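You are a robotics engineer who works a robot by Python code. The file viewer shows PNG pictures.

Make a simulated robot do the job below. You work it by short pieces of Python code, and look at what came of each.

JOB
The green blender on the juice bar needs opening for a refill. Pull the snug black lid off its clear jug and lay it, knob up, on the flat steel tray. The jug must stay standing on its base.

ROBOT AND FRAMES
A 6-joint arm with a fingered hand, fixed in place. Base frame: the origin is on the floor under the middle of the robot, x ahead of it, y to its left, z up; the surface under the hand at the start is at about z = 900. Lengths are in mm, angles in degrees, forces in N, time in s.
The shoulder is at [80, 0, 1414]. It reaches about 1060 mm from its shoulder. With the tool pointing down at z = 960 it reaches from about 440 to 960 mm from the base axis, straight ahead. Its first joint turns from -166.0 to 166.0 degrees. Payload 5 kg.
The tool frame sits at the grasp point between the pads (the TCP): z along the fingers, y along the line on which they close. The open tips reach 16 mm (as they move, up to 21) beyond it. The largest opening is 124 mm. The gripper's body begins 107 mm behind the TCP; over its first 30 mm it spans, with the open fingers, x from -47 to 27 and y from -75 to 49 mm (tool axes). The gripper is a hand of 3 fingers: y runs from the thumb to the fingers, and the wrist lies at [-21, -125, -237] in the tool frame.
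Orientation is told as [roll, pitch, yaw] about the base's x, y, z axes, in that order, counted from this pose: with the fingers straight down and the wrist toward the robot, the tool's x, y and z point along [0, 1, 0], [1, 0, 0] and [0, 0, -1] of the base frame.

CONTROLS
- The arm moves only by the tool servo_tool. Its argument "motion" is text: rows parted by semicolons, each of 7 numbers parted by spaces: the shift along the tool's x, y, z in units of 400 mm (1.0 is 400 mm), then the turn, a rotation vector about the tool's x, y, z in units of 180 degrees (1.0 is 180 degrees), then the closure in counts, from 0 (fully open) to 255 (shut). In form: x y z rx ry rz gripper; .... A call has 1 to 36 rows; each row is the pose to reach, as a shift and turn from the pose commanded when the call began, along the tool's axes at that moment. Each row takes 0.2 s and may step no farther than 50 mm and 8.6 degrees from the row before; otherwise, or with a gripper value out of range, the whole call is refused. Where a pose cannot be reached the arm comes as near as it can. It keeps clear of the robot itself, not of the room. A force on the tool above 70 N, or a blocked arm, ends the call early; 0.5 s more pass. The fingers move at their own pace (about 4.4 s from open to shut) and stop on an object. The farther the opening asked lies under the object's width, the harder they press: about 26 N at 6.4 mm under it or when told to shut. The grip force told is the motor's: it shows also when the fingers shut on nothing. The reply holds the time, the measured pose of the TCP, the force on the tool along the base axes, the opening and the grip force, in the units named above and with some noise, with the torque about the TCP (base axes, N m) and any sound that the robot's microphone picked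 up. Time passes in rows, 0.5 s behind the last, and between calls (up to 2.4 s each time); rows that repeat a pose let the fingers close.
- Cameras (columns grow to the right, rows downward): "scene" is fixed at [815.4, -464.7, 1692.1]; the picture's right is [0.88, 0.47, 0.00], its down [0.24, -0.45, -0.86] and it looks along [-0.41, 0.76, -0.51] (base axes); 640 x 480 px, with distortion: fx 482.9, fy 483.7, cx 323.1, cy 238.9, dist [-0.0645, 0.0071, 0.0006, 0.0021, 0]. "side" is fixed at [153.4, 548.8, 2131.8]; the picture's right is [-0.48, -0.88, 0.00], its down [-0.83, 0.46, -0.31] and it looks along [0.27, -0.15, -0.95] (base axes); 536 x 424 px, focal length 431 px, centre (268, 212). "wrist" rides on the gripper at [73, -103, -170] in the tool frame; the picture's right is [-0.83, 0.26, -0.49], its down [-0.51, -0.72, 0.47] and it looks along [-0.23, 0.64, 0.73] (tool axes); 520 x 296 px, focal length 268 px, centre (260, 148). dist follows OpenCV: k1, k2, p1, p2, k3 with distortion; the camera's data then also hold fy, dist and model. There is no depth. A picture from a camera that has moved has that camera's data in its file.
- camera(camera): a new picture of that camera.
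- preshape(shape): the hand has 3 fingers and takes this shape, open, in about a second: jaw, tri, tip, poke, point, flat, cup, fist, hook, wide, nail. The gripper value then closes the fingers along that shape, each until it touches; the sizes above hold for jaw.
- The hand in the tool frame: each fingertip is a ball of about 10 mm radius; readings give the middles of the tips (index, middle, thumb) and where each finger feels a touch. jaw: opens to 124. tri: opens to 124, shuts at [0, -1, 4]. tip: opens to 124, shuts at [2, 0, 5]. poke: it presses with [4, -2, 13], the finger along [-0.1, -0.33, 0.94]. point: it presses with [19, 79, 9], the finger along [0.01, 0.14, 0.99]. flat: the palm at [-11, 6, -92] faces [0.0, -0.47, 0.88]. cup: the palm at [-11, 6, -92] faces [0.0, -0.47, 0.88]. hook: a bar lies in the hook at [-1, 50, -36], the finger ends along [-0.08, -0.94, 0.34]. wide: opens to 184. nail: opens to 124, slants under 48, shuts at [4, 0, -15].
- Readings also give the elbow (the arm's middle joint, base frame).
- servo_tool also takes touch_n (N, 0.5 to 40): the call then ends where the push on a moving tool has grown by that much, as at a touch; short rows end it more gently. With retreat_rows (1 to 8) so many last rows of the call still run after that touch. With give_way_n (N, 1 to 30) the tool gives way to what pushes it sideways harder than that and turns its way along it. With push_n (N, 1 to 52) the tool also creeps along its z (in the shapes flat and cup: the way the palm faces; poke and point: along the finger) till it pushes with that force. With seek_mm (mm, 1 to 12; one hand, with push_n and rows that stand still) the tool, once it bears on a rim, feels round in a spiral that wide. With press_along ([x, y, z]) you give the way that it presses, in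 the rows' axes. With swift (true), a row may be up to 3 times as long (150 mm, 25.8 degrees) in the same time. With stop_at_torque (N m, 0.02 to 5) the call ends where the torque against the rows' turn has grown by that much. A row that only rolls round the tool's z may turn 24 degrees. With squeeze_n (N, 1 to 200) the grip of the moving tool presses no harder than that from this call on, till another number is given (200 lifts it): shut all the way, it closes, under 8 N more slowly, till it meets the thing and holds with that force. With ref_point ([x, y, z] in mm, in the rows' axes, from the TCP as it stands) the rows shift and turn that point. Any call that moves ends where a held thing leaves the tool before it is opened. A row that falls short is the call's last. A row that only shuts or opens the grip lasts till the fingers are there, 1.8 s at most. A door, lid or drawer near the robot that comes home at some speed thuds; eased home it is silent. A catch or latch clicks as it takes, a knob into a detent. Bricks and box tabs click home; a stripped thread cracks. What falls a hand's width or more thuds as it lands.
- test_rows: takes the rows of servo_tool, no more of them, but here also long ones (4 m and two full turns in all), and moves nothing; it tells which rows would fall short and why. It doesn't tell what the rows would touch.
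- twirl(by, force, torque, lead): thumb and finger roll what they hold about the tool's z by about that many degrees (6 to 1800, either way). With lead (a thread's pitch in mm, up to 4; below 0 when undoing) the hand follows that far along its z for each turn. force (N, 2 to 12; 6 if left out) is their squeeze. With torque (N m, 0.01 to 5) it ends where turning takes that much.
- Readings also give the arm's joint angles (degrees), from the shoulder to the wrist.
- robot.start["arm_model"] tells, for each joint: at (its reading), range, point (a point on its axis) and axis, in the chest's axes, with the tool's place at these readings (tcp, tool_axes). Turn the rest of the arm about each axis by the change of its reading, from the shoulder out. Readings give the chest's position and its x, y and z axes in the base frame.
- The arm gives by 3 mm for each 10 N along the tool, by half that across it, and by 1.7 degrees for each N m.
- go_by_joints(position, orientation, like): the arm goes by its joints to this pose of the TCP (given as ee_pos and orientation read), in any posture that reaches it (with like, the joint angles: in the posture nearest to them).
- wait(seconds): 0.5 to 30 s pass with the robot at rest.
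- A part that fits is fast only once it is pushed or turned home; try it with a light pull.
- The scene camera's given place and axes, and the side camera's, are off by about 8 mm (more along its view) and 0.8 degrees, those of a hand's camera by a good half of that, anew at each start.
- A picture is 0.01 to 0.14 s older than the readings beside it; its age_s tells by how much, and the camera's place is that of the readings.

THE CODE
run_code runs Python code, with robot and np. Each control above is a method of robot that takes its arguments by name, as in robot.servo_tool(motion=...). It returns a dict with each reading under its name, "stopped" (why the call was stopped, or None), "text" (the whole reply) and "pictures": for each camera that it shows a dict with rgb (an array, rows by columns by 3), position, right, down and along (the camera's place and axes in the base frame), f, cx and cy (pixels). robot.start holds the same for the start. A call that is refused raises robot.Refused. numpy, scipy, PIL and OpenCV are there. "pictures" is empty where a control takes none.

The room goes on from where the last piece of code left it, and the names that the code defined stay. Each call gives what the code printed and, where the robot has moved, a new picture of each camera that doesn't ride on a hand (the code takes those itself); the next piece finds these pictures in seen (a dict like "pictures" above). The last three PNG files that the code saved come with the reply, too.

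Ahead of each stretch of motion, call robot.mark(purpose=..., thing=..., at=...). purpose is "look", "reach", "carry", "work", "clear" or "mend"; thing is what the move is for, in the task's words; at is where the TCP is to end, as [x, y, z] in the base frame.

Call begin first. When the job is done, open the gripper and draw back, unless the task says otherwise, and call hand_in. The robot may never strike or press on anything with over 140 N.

Request:
begin()

```text
The code runs in /workdir/runs/start0.
t: 0.0
ee_pos: [783.2, 0.1, 1133.0]
orientation: [-0.1, 0.0, 0.0]
contact_force: [0.3, -0.9, 0.2]
wrist_torque: [0.02, 0.01, 0.0]
finger_gap: 123.5
finger_force: 0.1
shape: jaw
fingertips: [[9.4, 71.0, 3.0], [-16.8, 71.6, 5.3], [1.0, -72.5, 1.8]]
joint angles: [2.2, 40.8, 0.0, 96.8, 1.3, -100.5, -1.5]
elbow: [383.4, -12.6, 1126.5]
chest position: [1.5, 0.4, 1412.7]
chest axes: [[1.0, 0.0, 0.0], [0.0, 1.0, 0.0], [0.0, 0.0, 1.0]]
at 0 s; pictures: scene, side
```

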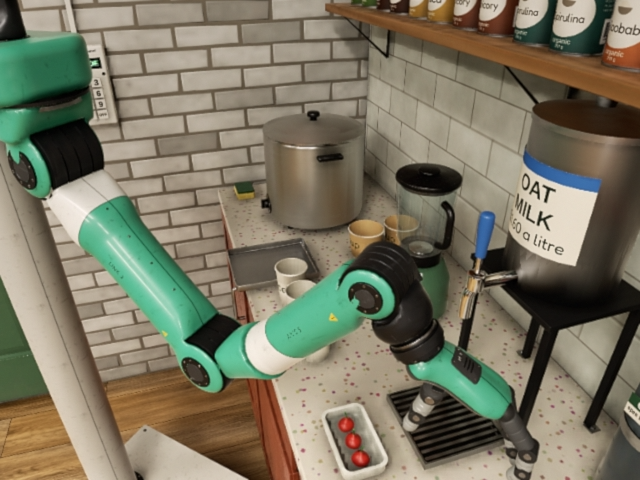

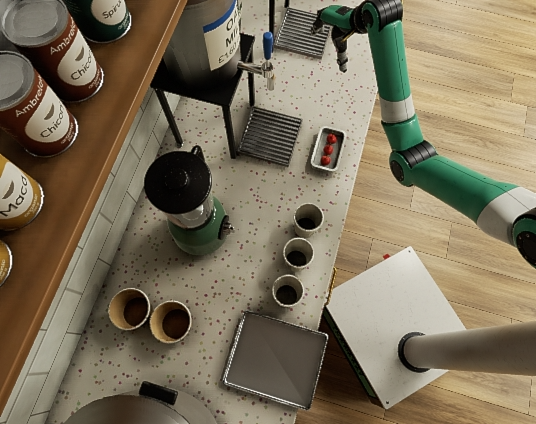

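```python
from PIL import Image
import cv2, json
s=robot.start
print({k:v for k,v in s.items() if k not in('pictures','text')})
P=s['pictures']
for k,p in P.items():
    print(k,{a:b for a,b in p.items() if a!='rgb'})
w=robot.camera(camera='wrist')
print({a:b for a,b in w['pictures']['wrist'].items() if a!='rgb'})
def crop(p,box,sc,name):
    im=Image.fromarray(np.asarray(p['rgb']).astype(np.uint8)).crop(box)
    im=im.resize((im.width*sc,im.height*sc),Image.BICUBIC); im.save(name)
crop(P['scene'],(360,140,500,330),6,'a.png')
crop(P['side'],(120,130,260,270),7,'b.png')
crop(w['pictures']['wrist'],(0,0,520,296),2,'c.png')
```

```text
{'stopped': None, 't': 0.0, 'ee_pos': [783.2, 0.1, 1133.0], 'orientation': [-0.1, 0.0, 0.0], 'contact_force': [0.3, -0.9, 0.2], 'wrist_torque': [0.02, 0.01, 0.0], 'finger_gap': 123.5, 'finger_force': 0.1, 'shape': 'jaw', 'fingertips': [[9.4, 71.0, 3.0], [-16.8, 71.6, 5.3], [1.0, -72.5, 1.8]], 'joint angles': [2.2, 40.8, 0.0, 96.8, 1.3, -100.5, -1.5], 'elbow': [383.4, -12.6, 1126.5], 'chest position': [1.5, 0.4, 1412.7], 'chest axes': [[1.0, 0.0, 0.0], [0.0, 1.0, 0.0], [0.0, 0.0, 1.0]], 'arm_model': {'at': [2.15, 40.77, 0.0, 96.76, 1.32, -100.54, -1.48], 'range': [[-164.0, 164.0], [-66.0, 124.0], [0.0, 0.0], [2.0, 147.0], [-164.0, 164.0], [-115.0, 55.0], [-172.0, 172.0]], 'point': [[79.9, 0.0, 106.9], [79.9, 0.0, 0.2], [161.2, -3.1, -94.1], [380.7, -11.3, -288.2], [489.4, -15.4, -228.1], [658.2, -21.8, -43.5], [700.4, -21.8, -99.4]], 'axis': [[0.0, 0.0, -1.0], [-0.0376, -0.9993, 0.0], [0.0, 0.0, 0.0], [-0.0376, -0.9993, 0.0], [0.6747, -0.0254, 0.7377], [-0.0206, -0.9997, -0.0155], [0.6019, 0.0, -0.7986]], 'slides': [False, False, False, False, False, False, False], 'tcp': [783.1, -0.4, -281.0], 'tool_axes': [[0.0001, 1.0, 0.0], [1.0, -0.0001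, 0.0001], [0.0001, 0.0, -1.0]]}}
scene {'position': array([ 815.4, -464.7, 1692.1]), 'right': array([0.8817, 0.4719, 0.    ]), 'down': array([ 0.2418, -0.4519, -0.8587]), 'along': array([-0.4052,  0.7571, -0.5125]), 'f': 482.9, 'cx': 323.1, 'cy': 238.9, 'fy': 483.7, 'dist': array([-0.0645,  0.0071,  0.0006,  0.0021,  0.    ]), 'model': 'radial', 'age_s': 0.027}
wrist {'position': array([ 680. ,   72. , 1301.7]), 'right': array([ 0.2628, -0.8295,  0.4929]), 'down': array([-0.7216, -0.508 , -0.4702]), 'along': array([ 0.6405, -0.2322, -0.732 ]), 'f': 267.8, 'cx': 260.0, 'cy': 148.0, 'age_s': 0.045}
side {'position': array([ 153.4,  548.8, 2131.8]), 'right': array([-0.4798, -0.8774,  0.    ]), 'down': array([-0.8333,  0.4557, -0.3129]), 'along': array([ 0.2745, -0.1501, -0.9498]), 'f': 431.3, 'cx': 268.0, 'cy': 212.0, 'age_s': 0.014}
{'position': array([ 680. ,   72. , 1301.7]), 'right': array([ 0.2628, -0.8295,  0.4929]), 'down': array([-0.7216, -0.508 , -0.4702]), 'along': array([ 0.6405, -0.2322, -0.732 ]), 'f': 267.8, 'cx': 260.0, 'cy': 148.0, 'age_s': 0.045}
at 0 s; pictures: a.png, b.png, c.png
```

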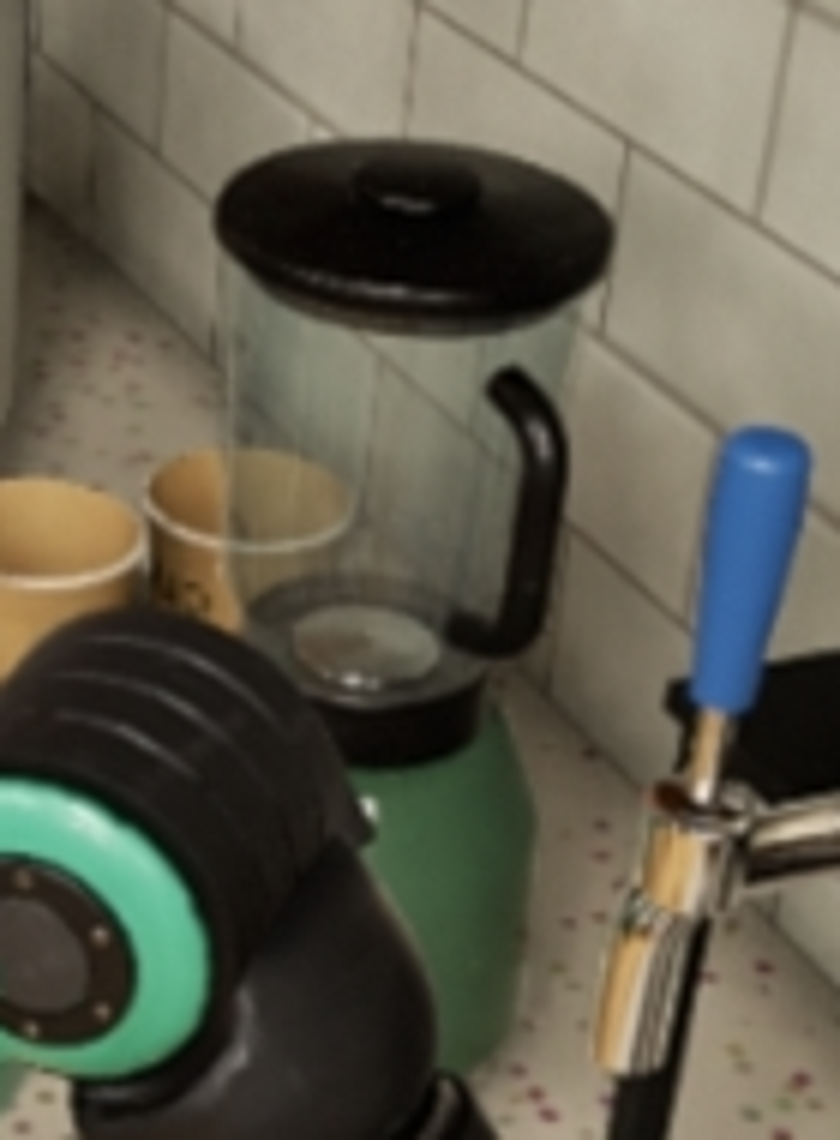

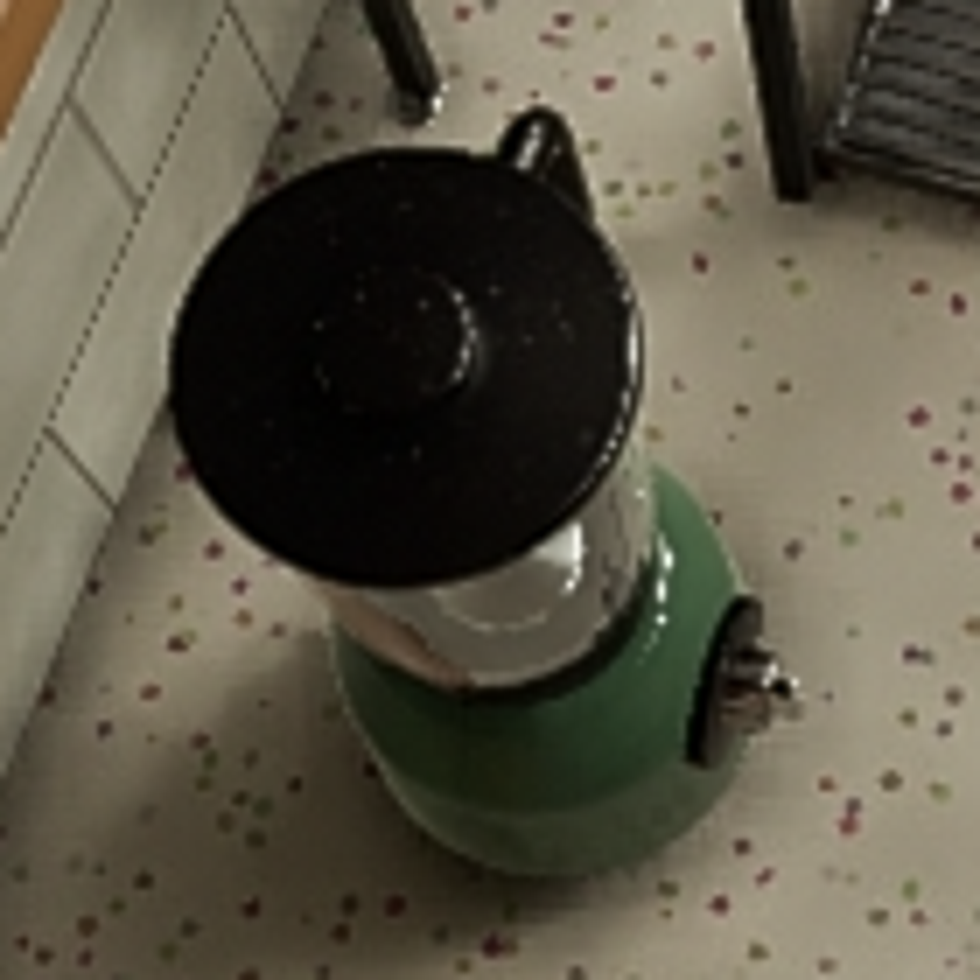

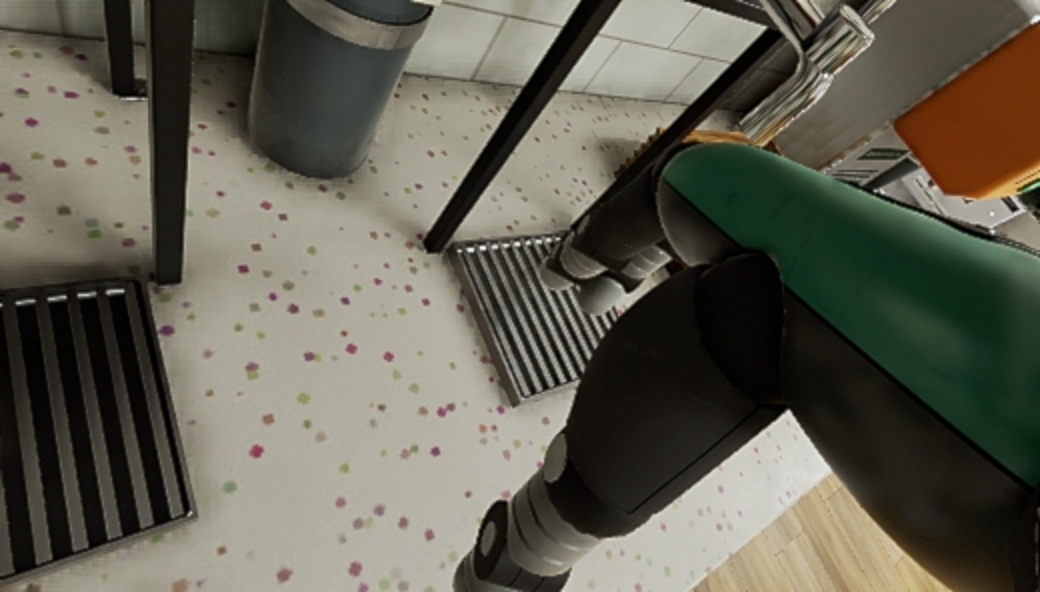

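```python
def ray(p,u,v):
    if 'dist' in p:
        K=np.array([[p['f'],0,p['cx']],[0,p['fy'],p['cy']],[0,0,1]])
        x,y=cv2.undistortPoints(np.array([[[u,v]]],float),K,np.array(p['dist']))[0,0]
    else:
        x=(u-p['cx'])/p['f'];y=(v-p['cy'])/p['f']
    d=np.array(p['along'])+x*np.array(p['right'])+y*np.array(p['down'])
    return np.array(p['position'],float),d/np.linalg.norm(d)
def proj(p,X):
    X=np.atleast_2d(X).astype(float)-np.array(p['position'])
    c=np.stack([X@np.array(p['right']),X@np.array(p['down']),X@np.array(p['along'])],1)
    if 'dist' in p:
        K=np.array([[p['f'],0,p['cx']],[0,p['fy'],p['cy']],[0,0,1]])
        return cv2.projectPoints(c,np.zeros(3),np.zeros(3),K,np.array(p['dist']))[0][:,0]
    return np.stack([p['cx']+p['f']*c[:,0]/c[:,2],p['cy']+p['f']*c[:,1]/c[:,2]],1)
def tri(*rs):
    A=np.zeros((3,3));b=np.zeros(3)
    for o,d in rs:
        M=np.eye(3)-np.outer(d,d);A+=M;b+=M@o
    X=np.linalg.solve(A,b)
    return X.round(1),[round(float(np.linalg.norm(np.cross(X-o,d))),1) for o,d in rs]
def onz(p,u,v,z):
    o,d=ray(p,u,v);return (o+d*(z-o[2])/d[2]).round(1)
def avg(cam,n=8):
    ps=[robot.camera(camera=cam)['pictures'][cam] for i in range(n)]
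    p=dict(ps[-1]);p['rgb']=np.mean([np.asarray(q['rgb'],float) for q in ps],0);return p
S0=avg('scene');D0=avg('side')
def crop(p,box,sc,name,g=1):
    a=(np.asarray(p['rgb'],float)/255)**g*255
    im=Image.fromarray(a.astype(np.uint8)).crop(box)
    im=im.resize((im.width*sc,im.height*sc),Image.BICUBIC); im.save(name)
crop(S0,(385,150,475,210),12,'a.png',0.45)
crop(D0,(135,140,225,225),11,'b.png',0.45)
crop(S0,(0,0,640,480),2,'c.png',0.8)
print('knob',tri(ray(S0,429,169.5),ray(D0,176,178)))
print('lid',tri(ray(S0,428.7,177),ray(D0,177.7,182)))
print('tap top',tri(ray(S0,487,214),ray(D0,268,35)))
```

```text
knob (array([ 555.1,  546.3, 1272.7]), [9.0, 9.0])
lid (array([ 555.1,  547.5, 1253.4]), [7.9, 7.9])
tap top (array([ 733.6,  227.7, 1351.1]), [4.9, 4.9])
at 0 s; pictures: a.png, b.png, c.png
```

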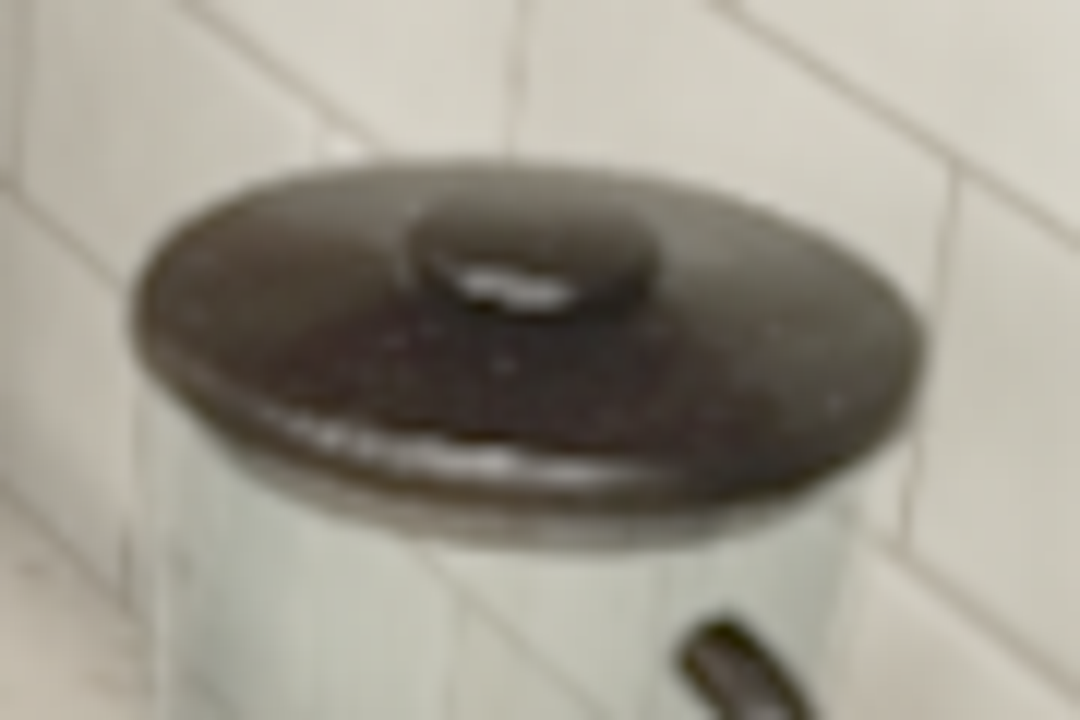

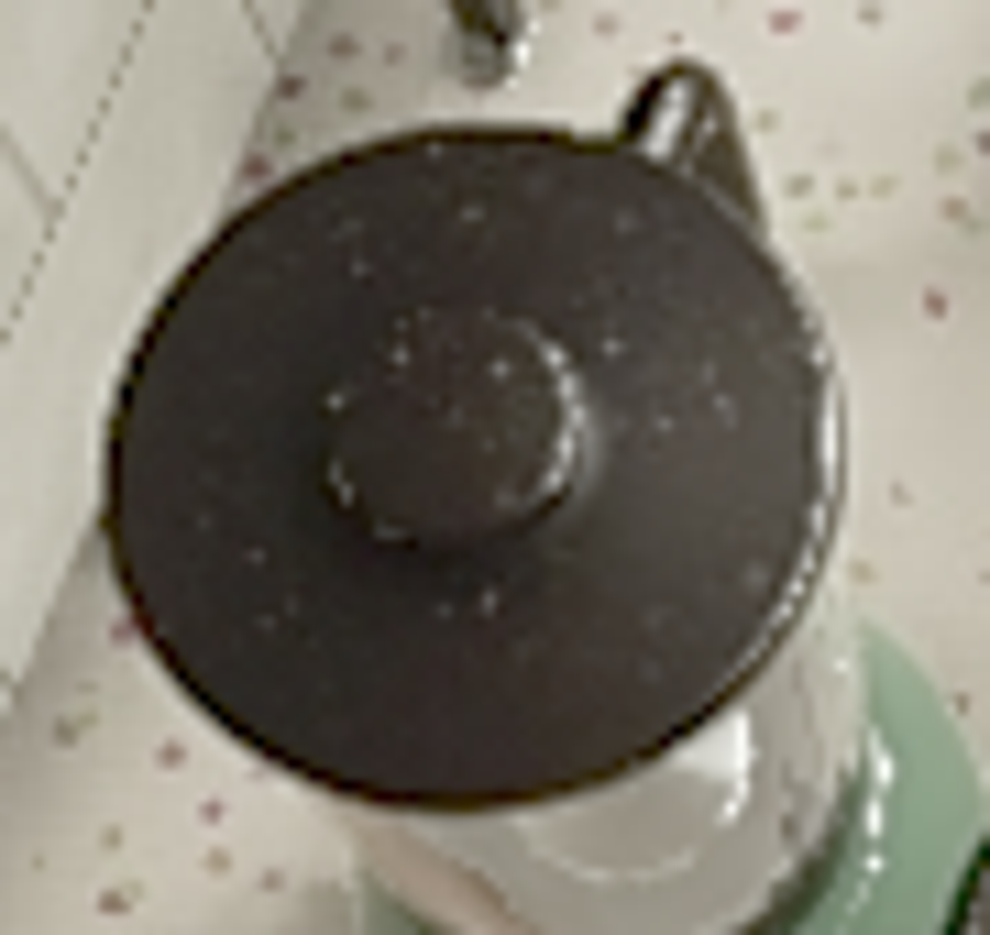

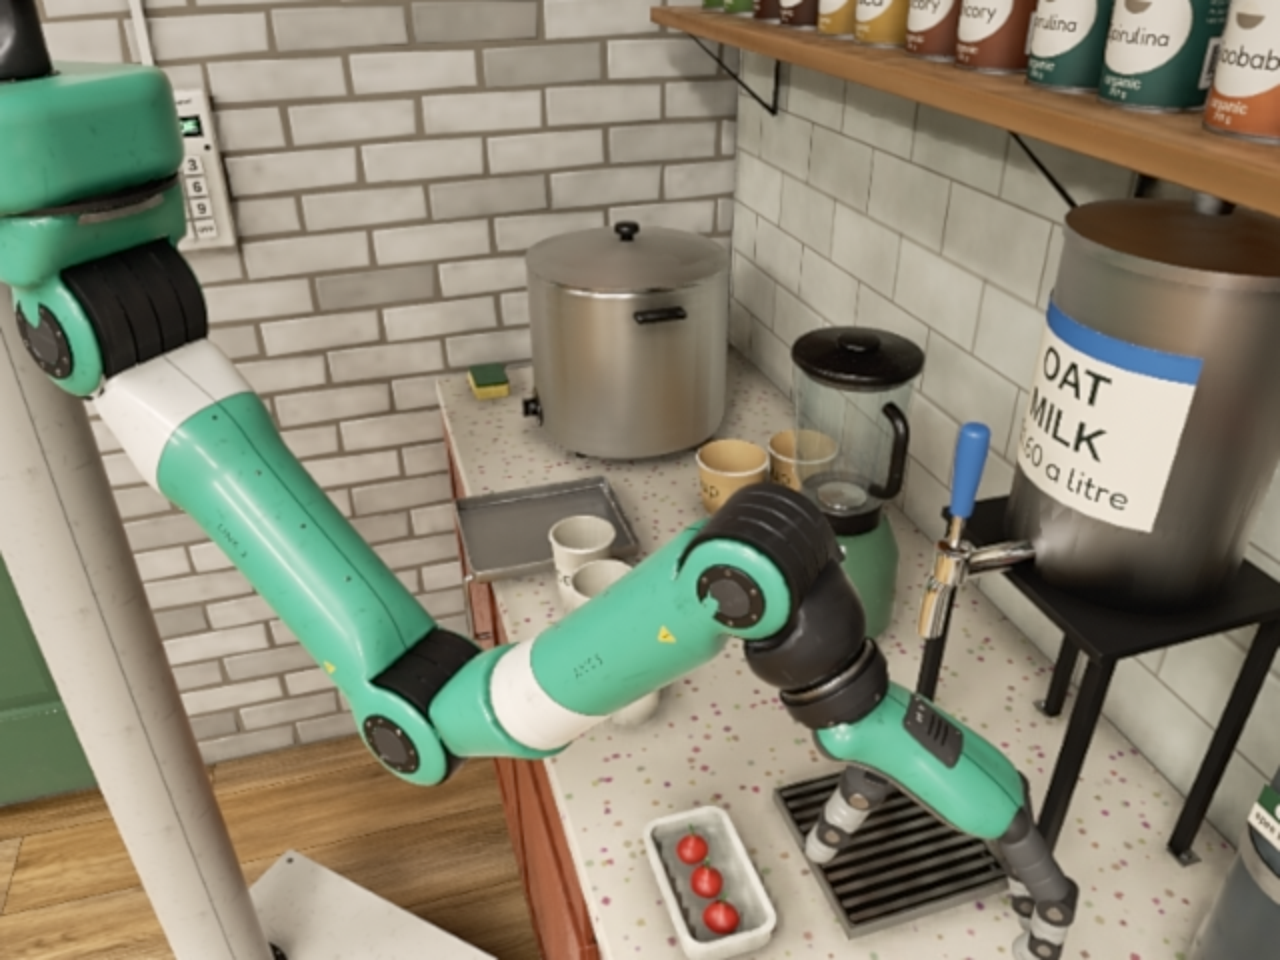

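```python
from scipy.spatial.transform import Rotation as Rot
R0=np.array([[0,1,0],[1,0,0],[0,0,-1.]]).T
def Rof(o): return Rot.from_euler('xyz',o,degrees=True).as_matrix()@R0
def tips(r): return np.array(r['ee_pos'])+np.array(r['fingertips'])@Rof(r['orientation']).T
T=tips(s);print(T)
print('scene',proj(S0,T));print('side',proj(D0,T))
from PIL import ImageDraw
def crop(p,box,sc,name,g=1,pts=None,grid=0):
    a=(np.asarray(p['rgb'],float)/255)**g*255
    im=Image.fromarray(a.astype(np.uint8)).crop(box)
    im=im.resize((im.width*sc,im.height*sc),Image.BICUBIC)
    d=ImageDraw.Draw(im)
    if pts is not None:
        for u,v in proj(p,pts):
            x=(u+.5-box[0])*sc;y=(v+.5-box[1])*sc
            d.ellipse((x-2,y-2,x+2,y+2),fill=(255,0,0))
    im.save(name)
crop(S0,(380,370,560,480),6,'a.png',0.7,T)
crop(D0,(290,0,420,90),8,'b.png',0.7,np.vstack([T,[[658.2,-21.8,1370]]]))
crop(D0,(200,180,360,424),4,'c.png',0.7)
print('tray')
for a,b in [((301,239),(223,379)),((319,277),(244,311)),((233,290),(328,335)),((227,251),(309,410))]:
    print(tri(ray(S0,*a),ray(D0,*b)),onz(S0,*a,912),onz(D0,*b,912))
print('cup',tri(ray(S0,291,267),ray(D0,288,290)))
print('bowl',tri(ray(S0,366,229),ray(D0,170,321)))
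# shelf front edge: intersection of two planes
def plane(p,a,b):
    o,d1=ray(p,*a);_,d2=ray(p,*b);n=np.cross(d1,d2);return o,n/np.linalg.norm(n)
o,n=plane(D0,(185,0),(0,408))
for uv in [(326,4),(480,35),(640,75)]:
    o2,d=ray(S0,*uv);print('shelf',(o2+d*((o-o2)@n)/(d@n)).round())
```

```text
[[ 8.54200000e+02  9.49474970e+00  1.12998360e+03]
 [ 8.54800000e+02 -1.67092247e+01  1.12772933e+03]
 [ 7.10700000e+02  1.09685689e+00  1.13119826e+03]]
scene [[516.81688138 447.54049724]
 [513.35799372 464.39158699]
 [412.63973626 411.56143739]]
side [[316.22108917  30.20785337]
 [323.93068901  27.01762905]
 [345.54715686  66.15561357]]
tray
(array([142.7, 675.4, 904.2]), [15.4, 15.4]) [137.5 654.3 912. ] [155.6 683.1 912. ]
(array([276.4, 545.6, 882.2]), [13.5, 13.5]) [286.1 500.  912. ] [284.6 552.8 912. ]
(array([104.9, 369. , 889.2]), [16.0, 16.0]) [111.3 337.7 912. ] [118.3 381.9 912. ]
(array([-31. , 513.4, 895.1]), [13.1, 13.1]) [-24.9 487.  912. ] [-18.  521.7 912. ]
cup (array([259.8, 419.4, 986.3]), [11.0, 11.0])
bowl (array([338.3, 728.5, 967.7]), [12.2, 12.2])
shelf [ -67. 1204. 1542.]
shelf [ 630.  477. 1570.]
shelf [ 875.  225. 1574.]
at 0 s; pictures: a.png, b.png, c.png
```

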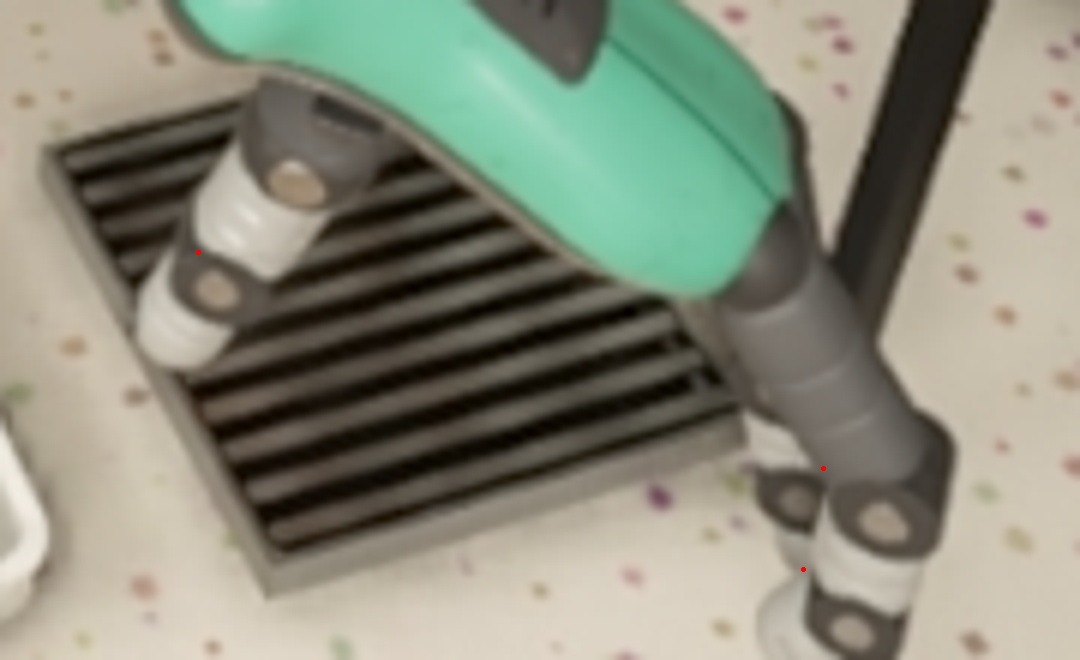

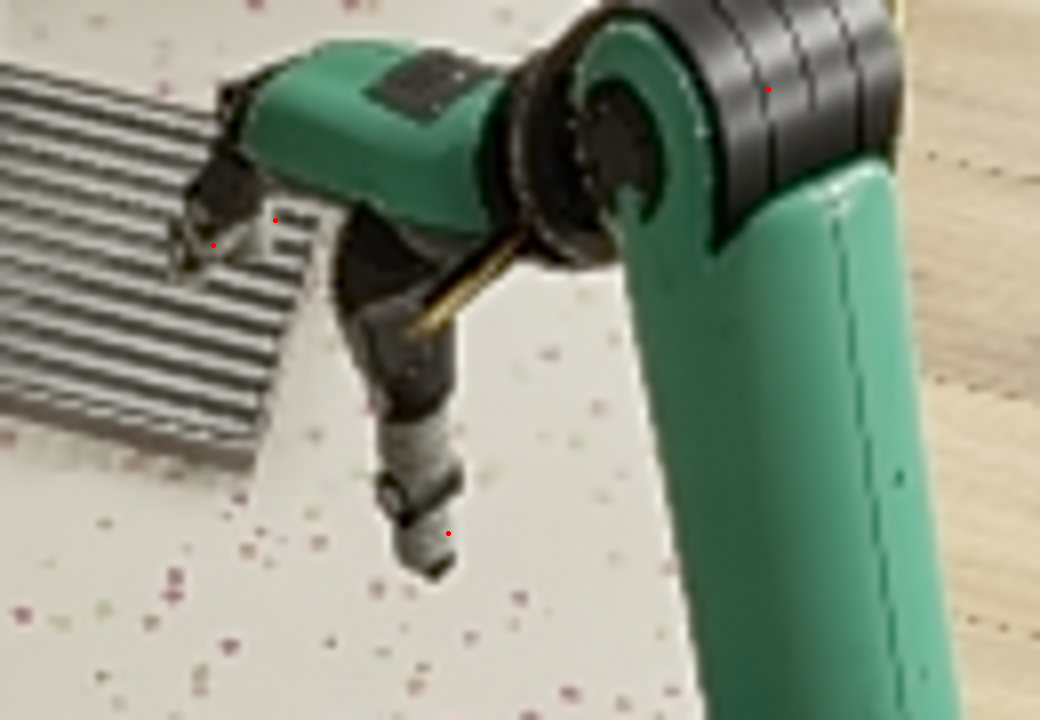

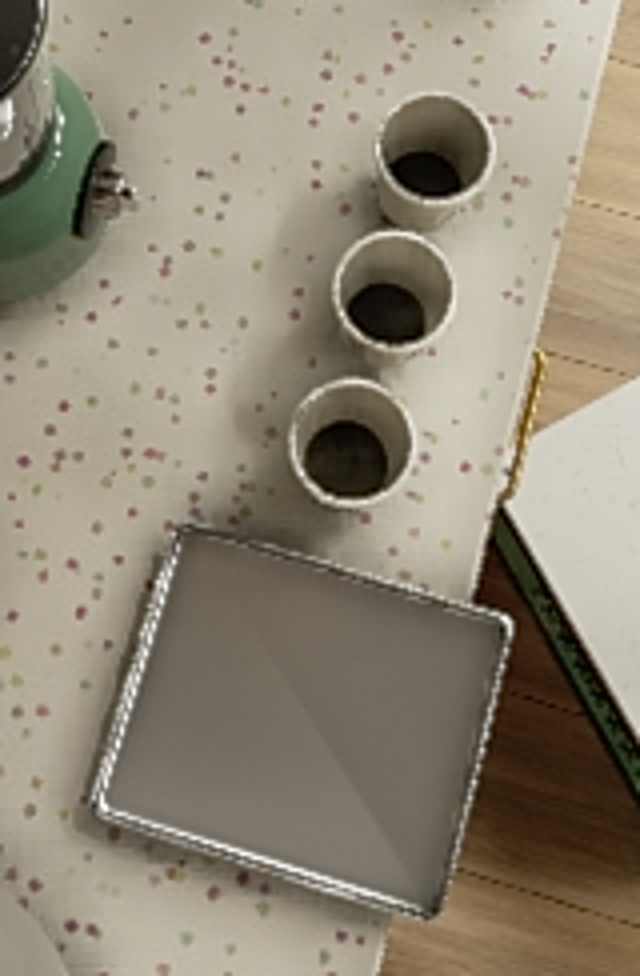

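```python
from scipy.optimize import least_squares
am=s['arm_model'];CH=np.array([0,0,1414.])
def fk(q,full=False):
    R=np.eye(3);t=np.zeros(3);pts=[];axs=[]
    for i in range(7):
        p=np.array(am['point'][i]);a=np.array(am['axis'][i])
        pts.append(R@p+t+CH);axs.append(R@a)
        if i==2: continue
        Ri=Rot.from_rotvec(a/np.linalg.norm(a)*np.radians(q[i]-am['at'][i])).as_matrix()
        t=R@(p-Ri@p)+t;R=R@Ri
    out=(R@np.array(am['tcp'])+t+CH,R@np.array(am['tool_axes']).T)
    return out+(np.array(pts),np.array(axs)) if full else out
def ik(p,R,q0=None):
    q0=np.array(am['at'] if q0 is None else q0,float)
    def f(q):
        a,b=fk(q);return np.r_[a-p,300*Rot.from_matrix(b@R.T).as_rotvec(),q[2]]
    r=least_squares(f,q0);return r.x.round(1),round(r.cost,2)
def Rg(yaw,tx=0,ty=0):
    return Rof([0,0,yaw])@Rot.from_euler('xy',[tx,ty],degrees=True).as_matrix()
for z in (1285,1325):
  for yaw,tx,ty in [(45,0,0),(45,-5,0),(45,-10,0),(45,-15,0),(75,0,0),(15,0,0),(90,0,0),(0,0,0),(90,0,-15),(0,0,15),(75,0,-20),(15,0,20),(-20,0,20),(-45,0,20),(-45,0,40),(135,0,-20),(135,0,-40)]:
    q,c=ik(np.array([555,546,z]),Rg(yaw,tx,ty),[-43,30,0,96,0,-110,0]);print(z,yaw,tx,ty,q,c,fk(q,True)[2][5].round(),Rg(yaw,tx,ty)[:,2].round(2))
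W0=avg('wrist',3)
crop(S0,(0,130,400,400),3,'a.png',0.7)
crop(D0,(220,0,480,200),4,'b.png',0.7)
crop(S0,(210,170,430,320),5,'c.png',0.7)
```

```text
1285 45 0 0 [ -47.8   58.1    0.    90.7   -1.8 -111.8    1.5] 0.0 [ 482.  443. 1523.] [ 0.  0. -1.]
1285 45 -5 0 [ -47.9   55.1    0.    95.6   -2.  -108.7    1.5] 0.0 [ 467.  429. 1511.] [ 0.06  0.06 -1.  ]
1285 45 -10 0 [ -48.    52.1    0.   100.1   -2.2 -105.2    1.4] 0.0 [ 454.  415. 1498.] [ 0.12  0.12 -0.98]
1285 45 -15 0 [ -48.1   49.    -0.   104.2   -2.4 -101.2    1.4] 0.0 [ 441.  402. 1482.] [ 0.18  0.18 -0.97]
1285 75 0 0 [ -42.2   60.5    0.    84.3   20.5 -111.2  -19.6] 0.0 [ 543.  420. 1522.] [ 0.  0. -1.]
1285 15 0 0 [ -53.9   59.2    0.    87.8  -24.5 -114.5   22.1] 0.0 [ 440.  493. 1523.] [ 0.  0. -1.]
1285 90 0 0 [ -40.3   63.1    0.    77.7   29.7 -112.   -31.3] 0.0 [ 577.  421. 1522.] [ 0.  0. -1.]
1285 0 0 0 [ -56.3   61.1   -0.    82.9  -34.1 -116.7   33.2] 0.0 [ 430.  525. 1523.] [ 0.  0. -1.]
1285 90 0 -15 [ -44.1   58.4   -0.    89.2   17.9 -110.3  -39. ] 0.0 [ 514.  421. 1520.] [ 0.26 -0.   -0.97]
1285 0 0 15 [ -52.9   55.2    0.    94.9  -22.9 -113.9   41.8] 0.0 [ 431.  463. 1509.] [ 0.    0.26 -0.97]
1285 75 0 -20 [ -49.    56.2   -0.    93.9    1.1 -108.7  -32. ] 0.0 [ 464.  441. 1516.] [ 0.33 -0.09 -0.94]
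1285 15 0 20 [ -47.5   52.9   -0.    98.9   -5.7 -110.6   35.2] 0.0 [ 461.  416. 1501.] [-0.09  0.33 -0.94]
1285 -20 0 20 [ -56.8   55.    -0.    93.3  -35.4 -115.2   58.6] 0.0 [ 403.  493. 1501.] [ 0.12  0.32 -0.94]
1285 -45 0 20 [ -60.8   60.2   -0.    80.2  -49.7 -121.    78.4] 0.0 [ 395.  563. 1501.] [ 0.24  0.24 -0.94]
1285 -45 0 40 [ -62.6   49.    -0.    96.6  -50.5 -109.3   87.8] 0.0 [ 347.  515. 1453.] [ 0.45  0.45 -0.77]
1285 135 0 -20 [ -38.6   64.     0.    74.3   44.  -115.1  -75.6] 0.0 [ 599.  415. 1516.] [ 0.24  0.24 -0.94]
1285 135 0 -40 [ -37.7   52.9   -0.    93.7   43.5 -105.8  -83. ] 0.0 [ 547.  361. 1481.] [ 0.45  0.45 -0.77]
1325 45 0 0 [ -47.8   62.6    0.    88.7   -1.8 -114.4    1.4] 0.0 [ 482.  443. 1562.] [ 0.  0. -1.]
1325 45 -5 0 [ -47.9   59.7   -0.    93.9   -2.  -111.6    1.4] 0.0 [ 467.  428. 1551.] [ 0.06  0.06 -1.  ]
1325 45 -10 0 [ -48.    56.7   -0.    98.6   -2.3 -108.3    1.3] 0.0 [ 454.  415. 1537.] [ 0.12  0.12 -0.98]
1325 45 -15 0 [ -48.1   53.7    0.   102.9   -2.5 -104.6    1.2] 0.0 [ 441.  402. 1522.] [ 0.18  0.18 -0.97]
1325 75 0 0 [ -42.2   65.     0.    82.2   20.8 -113.4  -18.7] 0.0 [ 543.  420. 1563.] [ 0.  0. -1.]
1325 15 0 0 [ -53.9   63.7    0.    85.8  -25.  -116.7   20.9] 0.0 [ 440.  493. 1563.] [ 0.  0. -1.]
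1325 90 0 0 [ -40.3   67.5   -0.    75.6   30.1 -113.9  -30. ] 0.0 [ 577.  421. 1562.] [ 0.  0. -1.]
1325 0 0 0 [ -56.3   65.5    0.    80.9  -34.8 -118.7   31.7] 0.0 [ 430.  525. 1563.] [ 0.  0. -1.]
1325 90 0 -15 [ -44.1   62.9   -0.    87.3   18.2 -112.8  -38.1] 0.0 [ 514.  421. 1560.] [ 0.26 -0.   -0.97]
1325 0 0 15 [ -52.9   59.7   -0.    93.2  -23.4 -116.5   40.5] 0.0 [ 431.  463. 1549.] [ 0.    0.26 -0.97]
1325 75 0 -20 [ -49.    60.8    0.    92.1    1.1 -111.5  -32. ] 0.0 [ 463.  441. 1556.] [ 0.33 -0.09 -0.94]
1325 15 0 20 [ -47.5   57.5    0.    97.3   -5.8 -113.6   34.9] 0.0 [ 461.  416. 1541.] [-0.09  0.33 -0.94]
1325 -20 0 20 [ -56.8   59.5    0.    91.7  -36.2 -117.6   56.7] 0.0 [ 403.  493. 1541.] [ 0.12  0.32 -0.94]
1325 -45 0 20 [ -60.8   64.5    0.    78.5  -50.9 -122.6   76.2] 0.0 [ 394.  563. 1541.] [ 0.24  0.24 -0.94]
1325 -45 0 40 [ -62.6   53.3    0.    95.7  -51.5 -111.5   85. ] 0.0 [ 347.  515. 1493.] [ 0.45  0.45 -0.77]
1325 135 0 -20 [ -38.6   68.2   -0.    72.2   44.7 -116.7  -73.9] 0.0 [ 600.  415. 1555.] [ 0.24  0.24 -0.94]
1325 135 0 -40 [ -37.7   57.2    0.    92.4   44.1 -108.   -80.7] 0.0 [ 547.  361. 1520.] [ 0.45  0.45 -0.77]
at 0 s; pictures: a.png, b.png, c.png
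```

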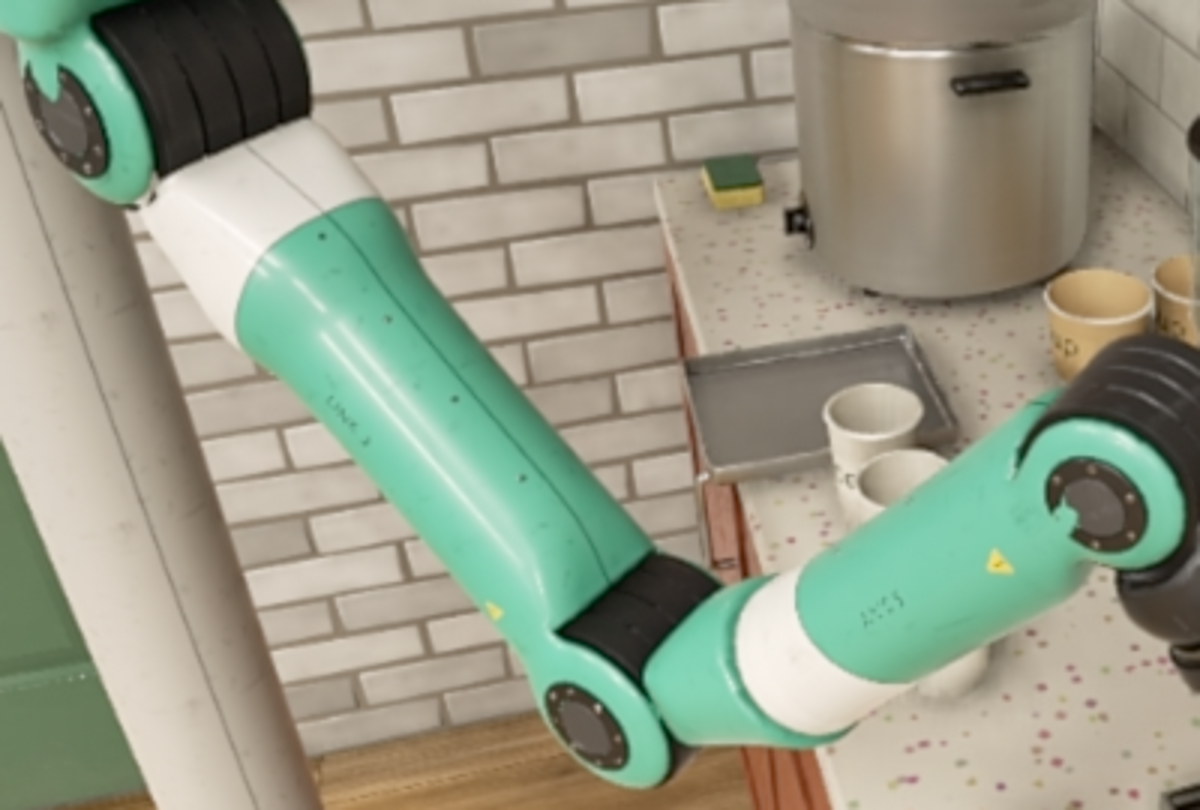

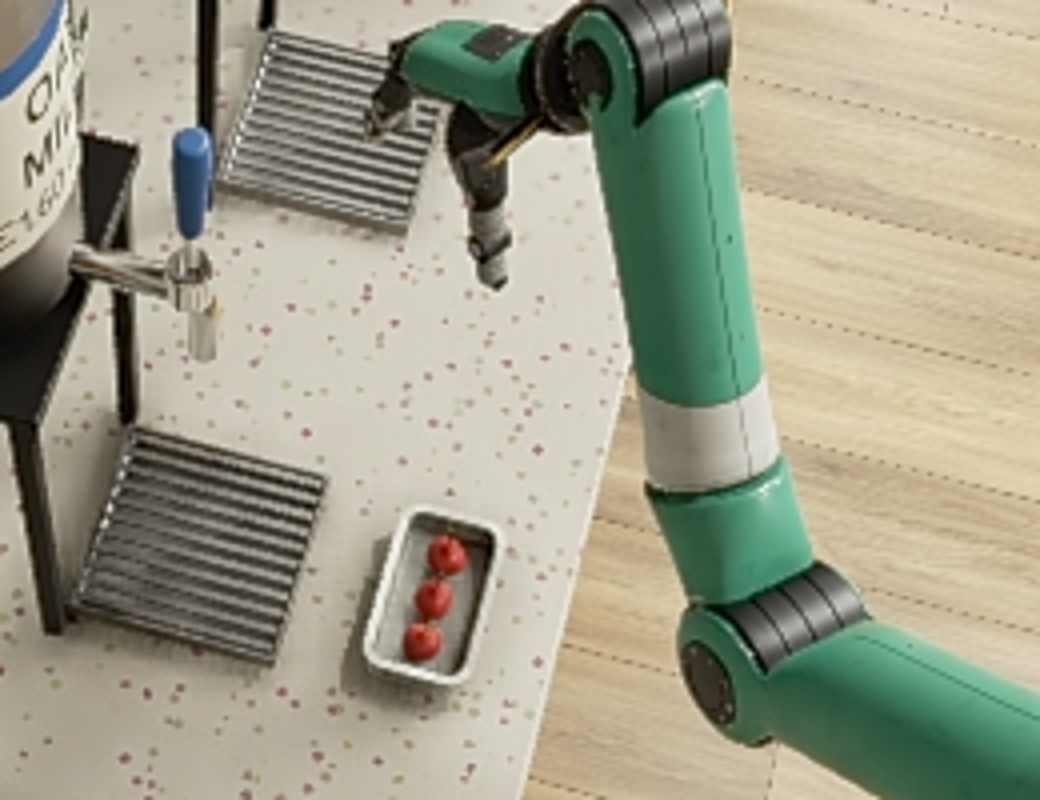

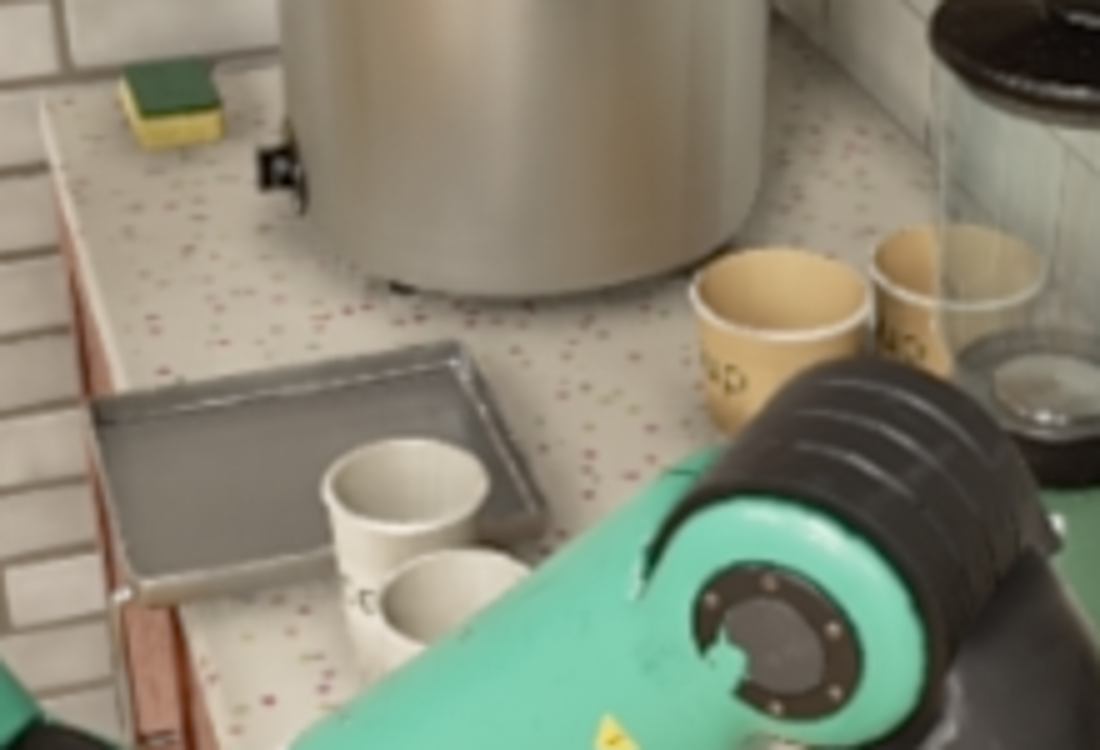

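```python
def adj(p,x):
    q=dict(p);R=Rot.from_rotvec(np.radians(x[3:6])).as_matrix()
    q['position']=np.array(p['position'])+x[:3]
    for k in('right','down','along'):q[k]=R@np.array(p[k])
    return q
M={'t1':{'S':(345.5,423.5),'D':(325,159.8)},'t2':{'S':(353,440.5),'D':(328,149)},'t3':{'S':(360,457.5),'D':(331.3,138)},
'd1':{'S':(387,394.5),'D':(288,165)},'d2':{'S':(425.3,463.7),'D':(301.8,118.5),'W':(97.5,256.5)},'d3':{'D':(252.3,106),'W':(72.5,138.5)},
'd4':{'D':(273.8,45.5),'W':(225.5,121)},'d5':{'D':(321.8,55.5),'W':(259.5,200.5)},
'c1':{'S':(301.1,237.9),'D':(222.8,382)},'c2':{'S':(318.9,271.9),'D':(244.5,310.5)},'c3':{'S':(235.1,287.5),'D':(328.3,334.5)},'c4':{'S':(227.1,249.9),'D':(308.8,409)},
'cup':{'S':(290.7,266.7),'D':(287.5,290.3)},'b1':{'S':(365.7,228.3),'D':(170.5,321.5)},'b2':{'S':(401.1,222.7),'D':(129,308.5)},
'knob':{'S':(429.1,169.5),'D':(175.9,178.1)},'tap':{'S':(487,214.8),'D':(267.8,35.3)}}
C0={'S':S0,'D':D0,'W':W0};names=list(M)
known=[('S',T[0],(515.3,458.7),2.5),('S',T[1],(512.8,473.7),2.5),('S',T[2],(408.7,424.5),1.5),('D',T[0],(313.5,32),1.5),('D',T[1],(320.8,29.5),1.5),('D',T[2],(342.6,68.3),1),('W',T[1],(298,148),3),('W',T[0],(279,136),3)]
_,_,JP,JA=fk(am['at'],True)
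def res(x):
    C={k:adj(C0[k],x[6*i:6*i+6]) for i,k in enumerate('SDW')}
    r=list(x[:18]/np.array([6,6,6,.6,.6,.6]*2+[3,3,3,.35,.35,.35]))
    h=x[18:21];X=x[21:].reshape(-1,3)
    for n,Xi in zip(names,X):
        for k,uv in M[n].items(): r+=list((proj(C[k],Xi)[0]-uv)/0.8)
    for k,Xi,uv,sg in known: r+=list((proj(C[k],Xi)[0]-uv)/sg)
    for k,j,hh,uv in [('S',1,h[0],(21.2,170.2)),('S',3,h[1],(195.2,370.8)),('S',5,h[2],(365.2,297.5)),('D',3,-h[1],(396,170)),('D',5,-h[2],(366.7,16.5))]:
        r+=list((proj(C[k],JP[j]+hh*JA[j])[0]-uv)/1.2)
    z=X[8:12,2];r+=list((z-z.mean())/1.5);z=X[3:8,2];r+=list((z-z.mean())/1.5)
    return np.array(r)
x0=np.r_[np.zeros(18),60,50,45,np.concatenate([tri(*[ray(C0[k],*uv) for k,uv in M[n].items()])[0] for n in names])]
sol=least_squares(res,x0,loss='soft_l1');x=sol.x
np.set_printoptions(suppress=True,precision=2)
print(sol.cost,x[:18].reshape(3,6),x[18:21]);PT=dict(zip(names,x[21:].reshape(-1,3)))
for n in names:print(n,PT[n])
xS,xD,xW=x[:6],x[6:12],x[12:18]
S=adj(S0,xS);D=adj(D0,xD)
o,n=plane(D,(185,0),(0,408))
for uv in [(326,4),(480,35),(640,75)]:
    o2,d=ray(S,*uv);print('shelf',(o2+d*((o-o2)@n)/(d@n)).round())
print('lid',tri(ray(S,428.7,177),ray(D,177.7,182)))
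crop(D0,(0,0,268,424),3,'a.png',0.7)
crop(S0,(320,0,640,200),4,'b.png',0.7)
```

```text
15.19665276660987 [[-4.6  13.04  2.13  0.1   0.01 -0.61]
 [-5.15 -3.15  3.73 -0.3  -0.06  0.07]
 [-6.97  4.93  4.77  0.15  0.44  0.13]] [64.47 50.61 36.09]
t1 [566.91 109.95 918.53]
t2 [595.14  82.43 917.48]
t3 [621.92  54.13 919.86]
d1 [609.84 218.29 913.25]
d2 [730.23  99.13 913.96]
d3 [848.12 214.32 912.97]
d4 [1023.74   40.24  913.46]
d5 [906.77 -78.78 913.52]
c1 [144.83 677.1  918.5 ]
c2 [280.81 540.94 917.93]
c3 [115.11 370.32 917.91]
c4 [-19.43 511.43 918.44]
cup [ 263.8   419.13 1002.18]
b1 [341.51 723.59 982.53]
b2 [423.77 805.19 982.79]
knob [ 558.26  542.92 1280.09]
tap [ 734.22  223.59 1359.09]
shelf [  10. 1104. 1558.]
shelf [ 643.  450. 1579.]
shelf [ 876.  214. 1581.]
lid (array([ 558.1,  543.7, 1261.3]), [0.9, 0.9])
at 0 s; pictures: a.png, b.png
```

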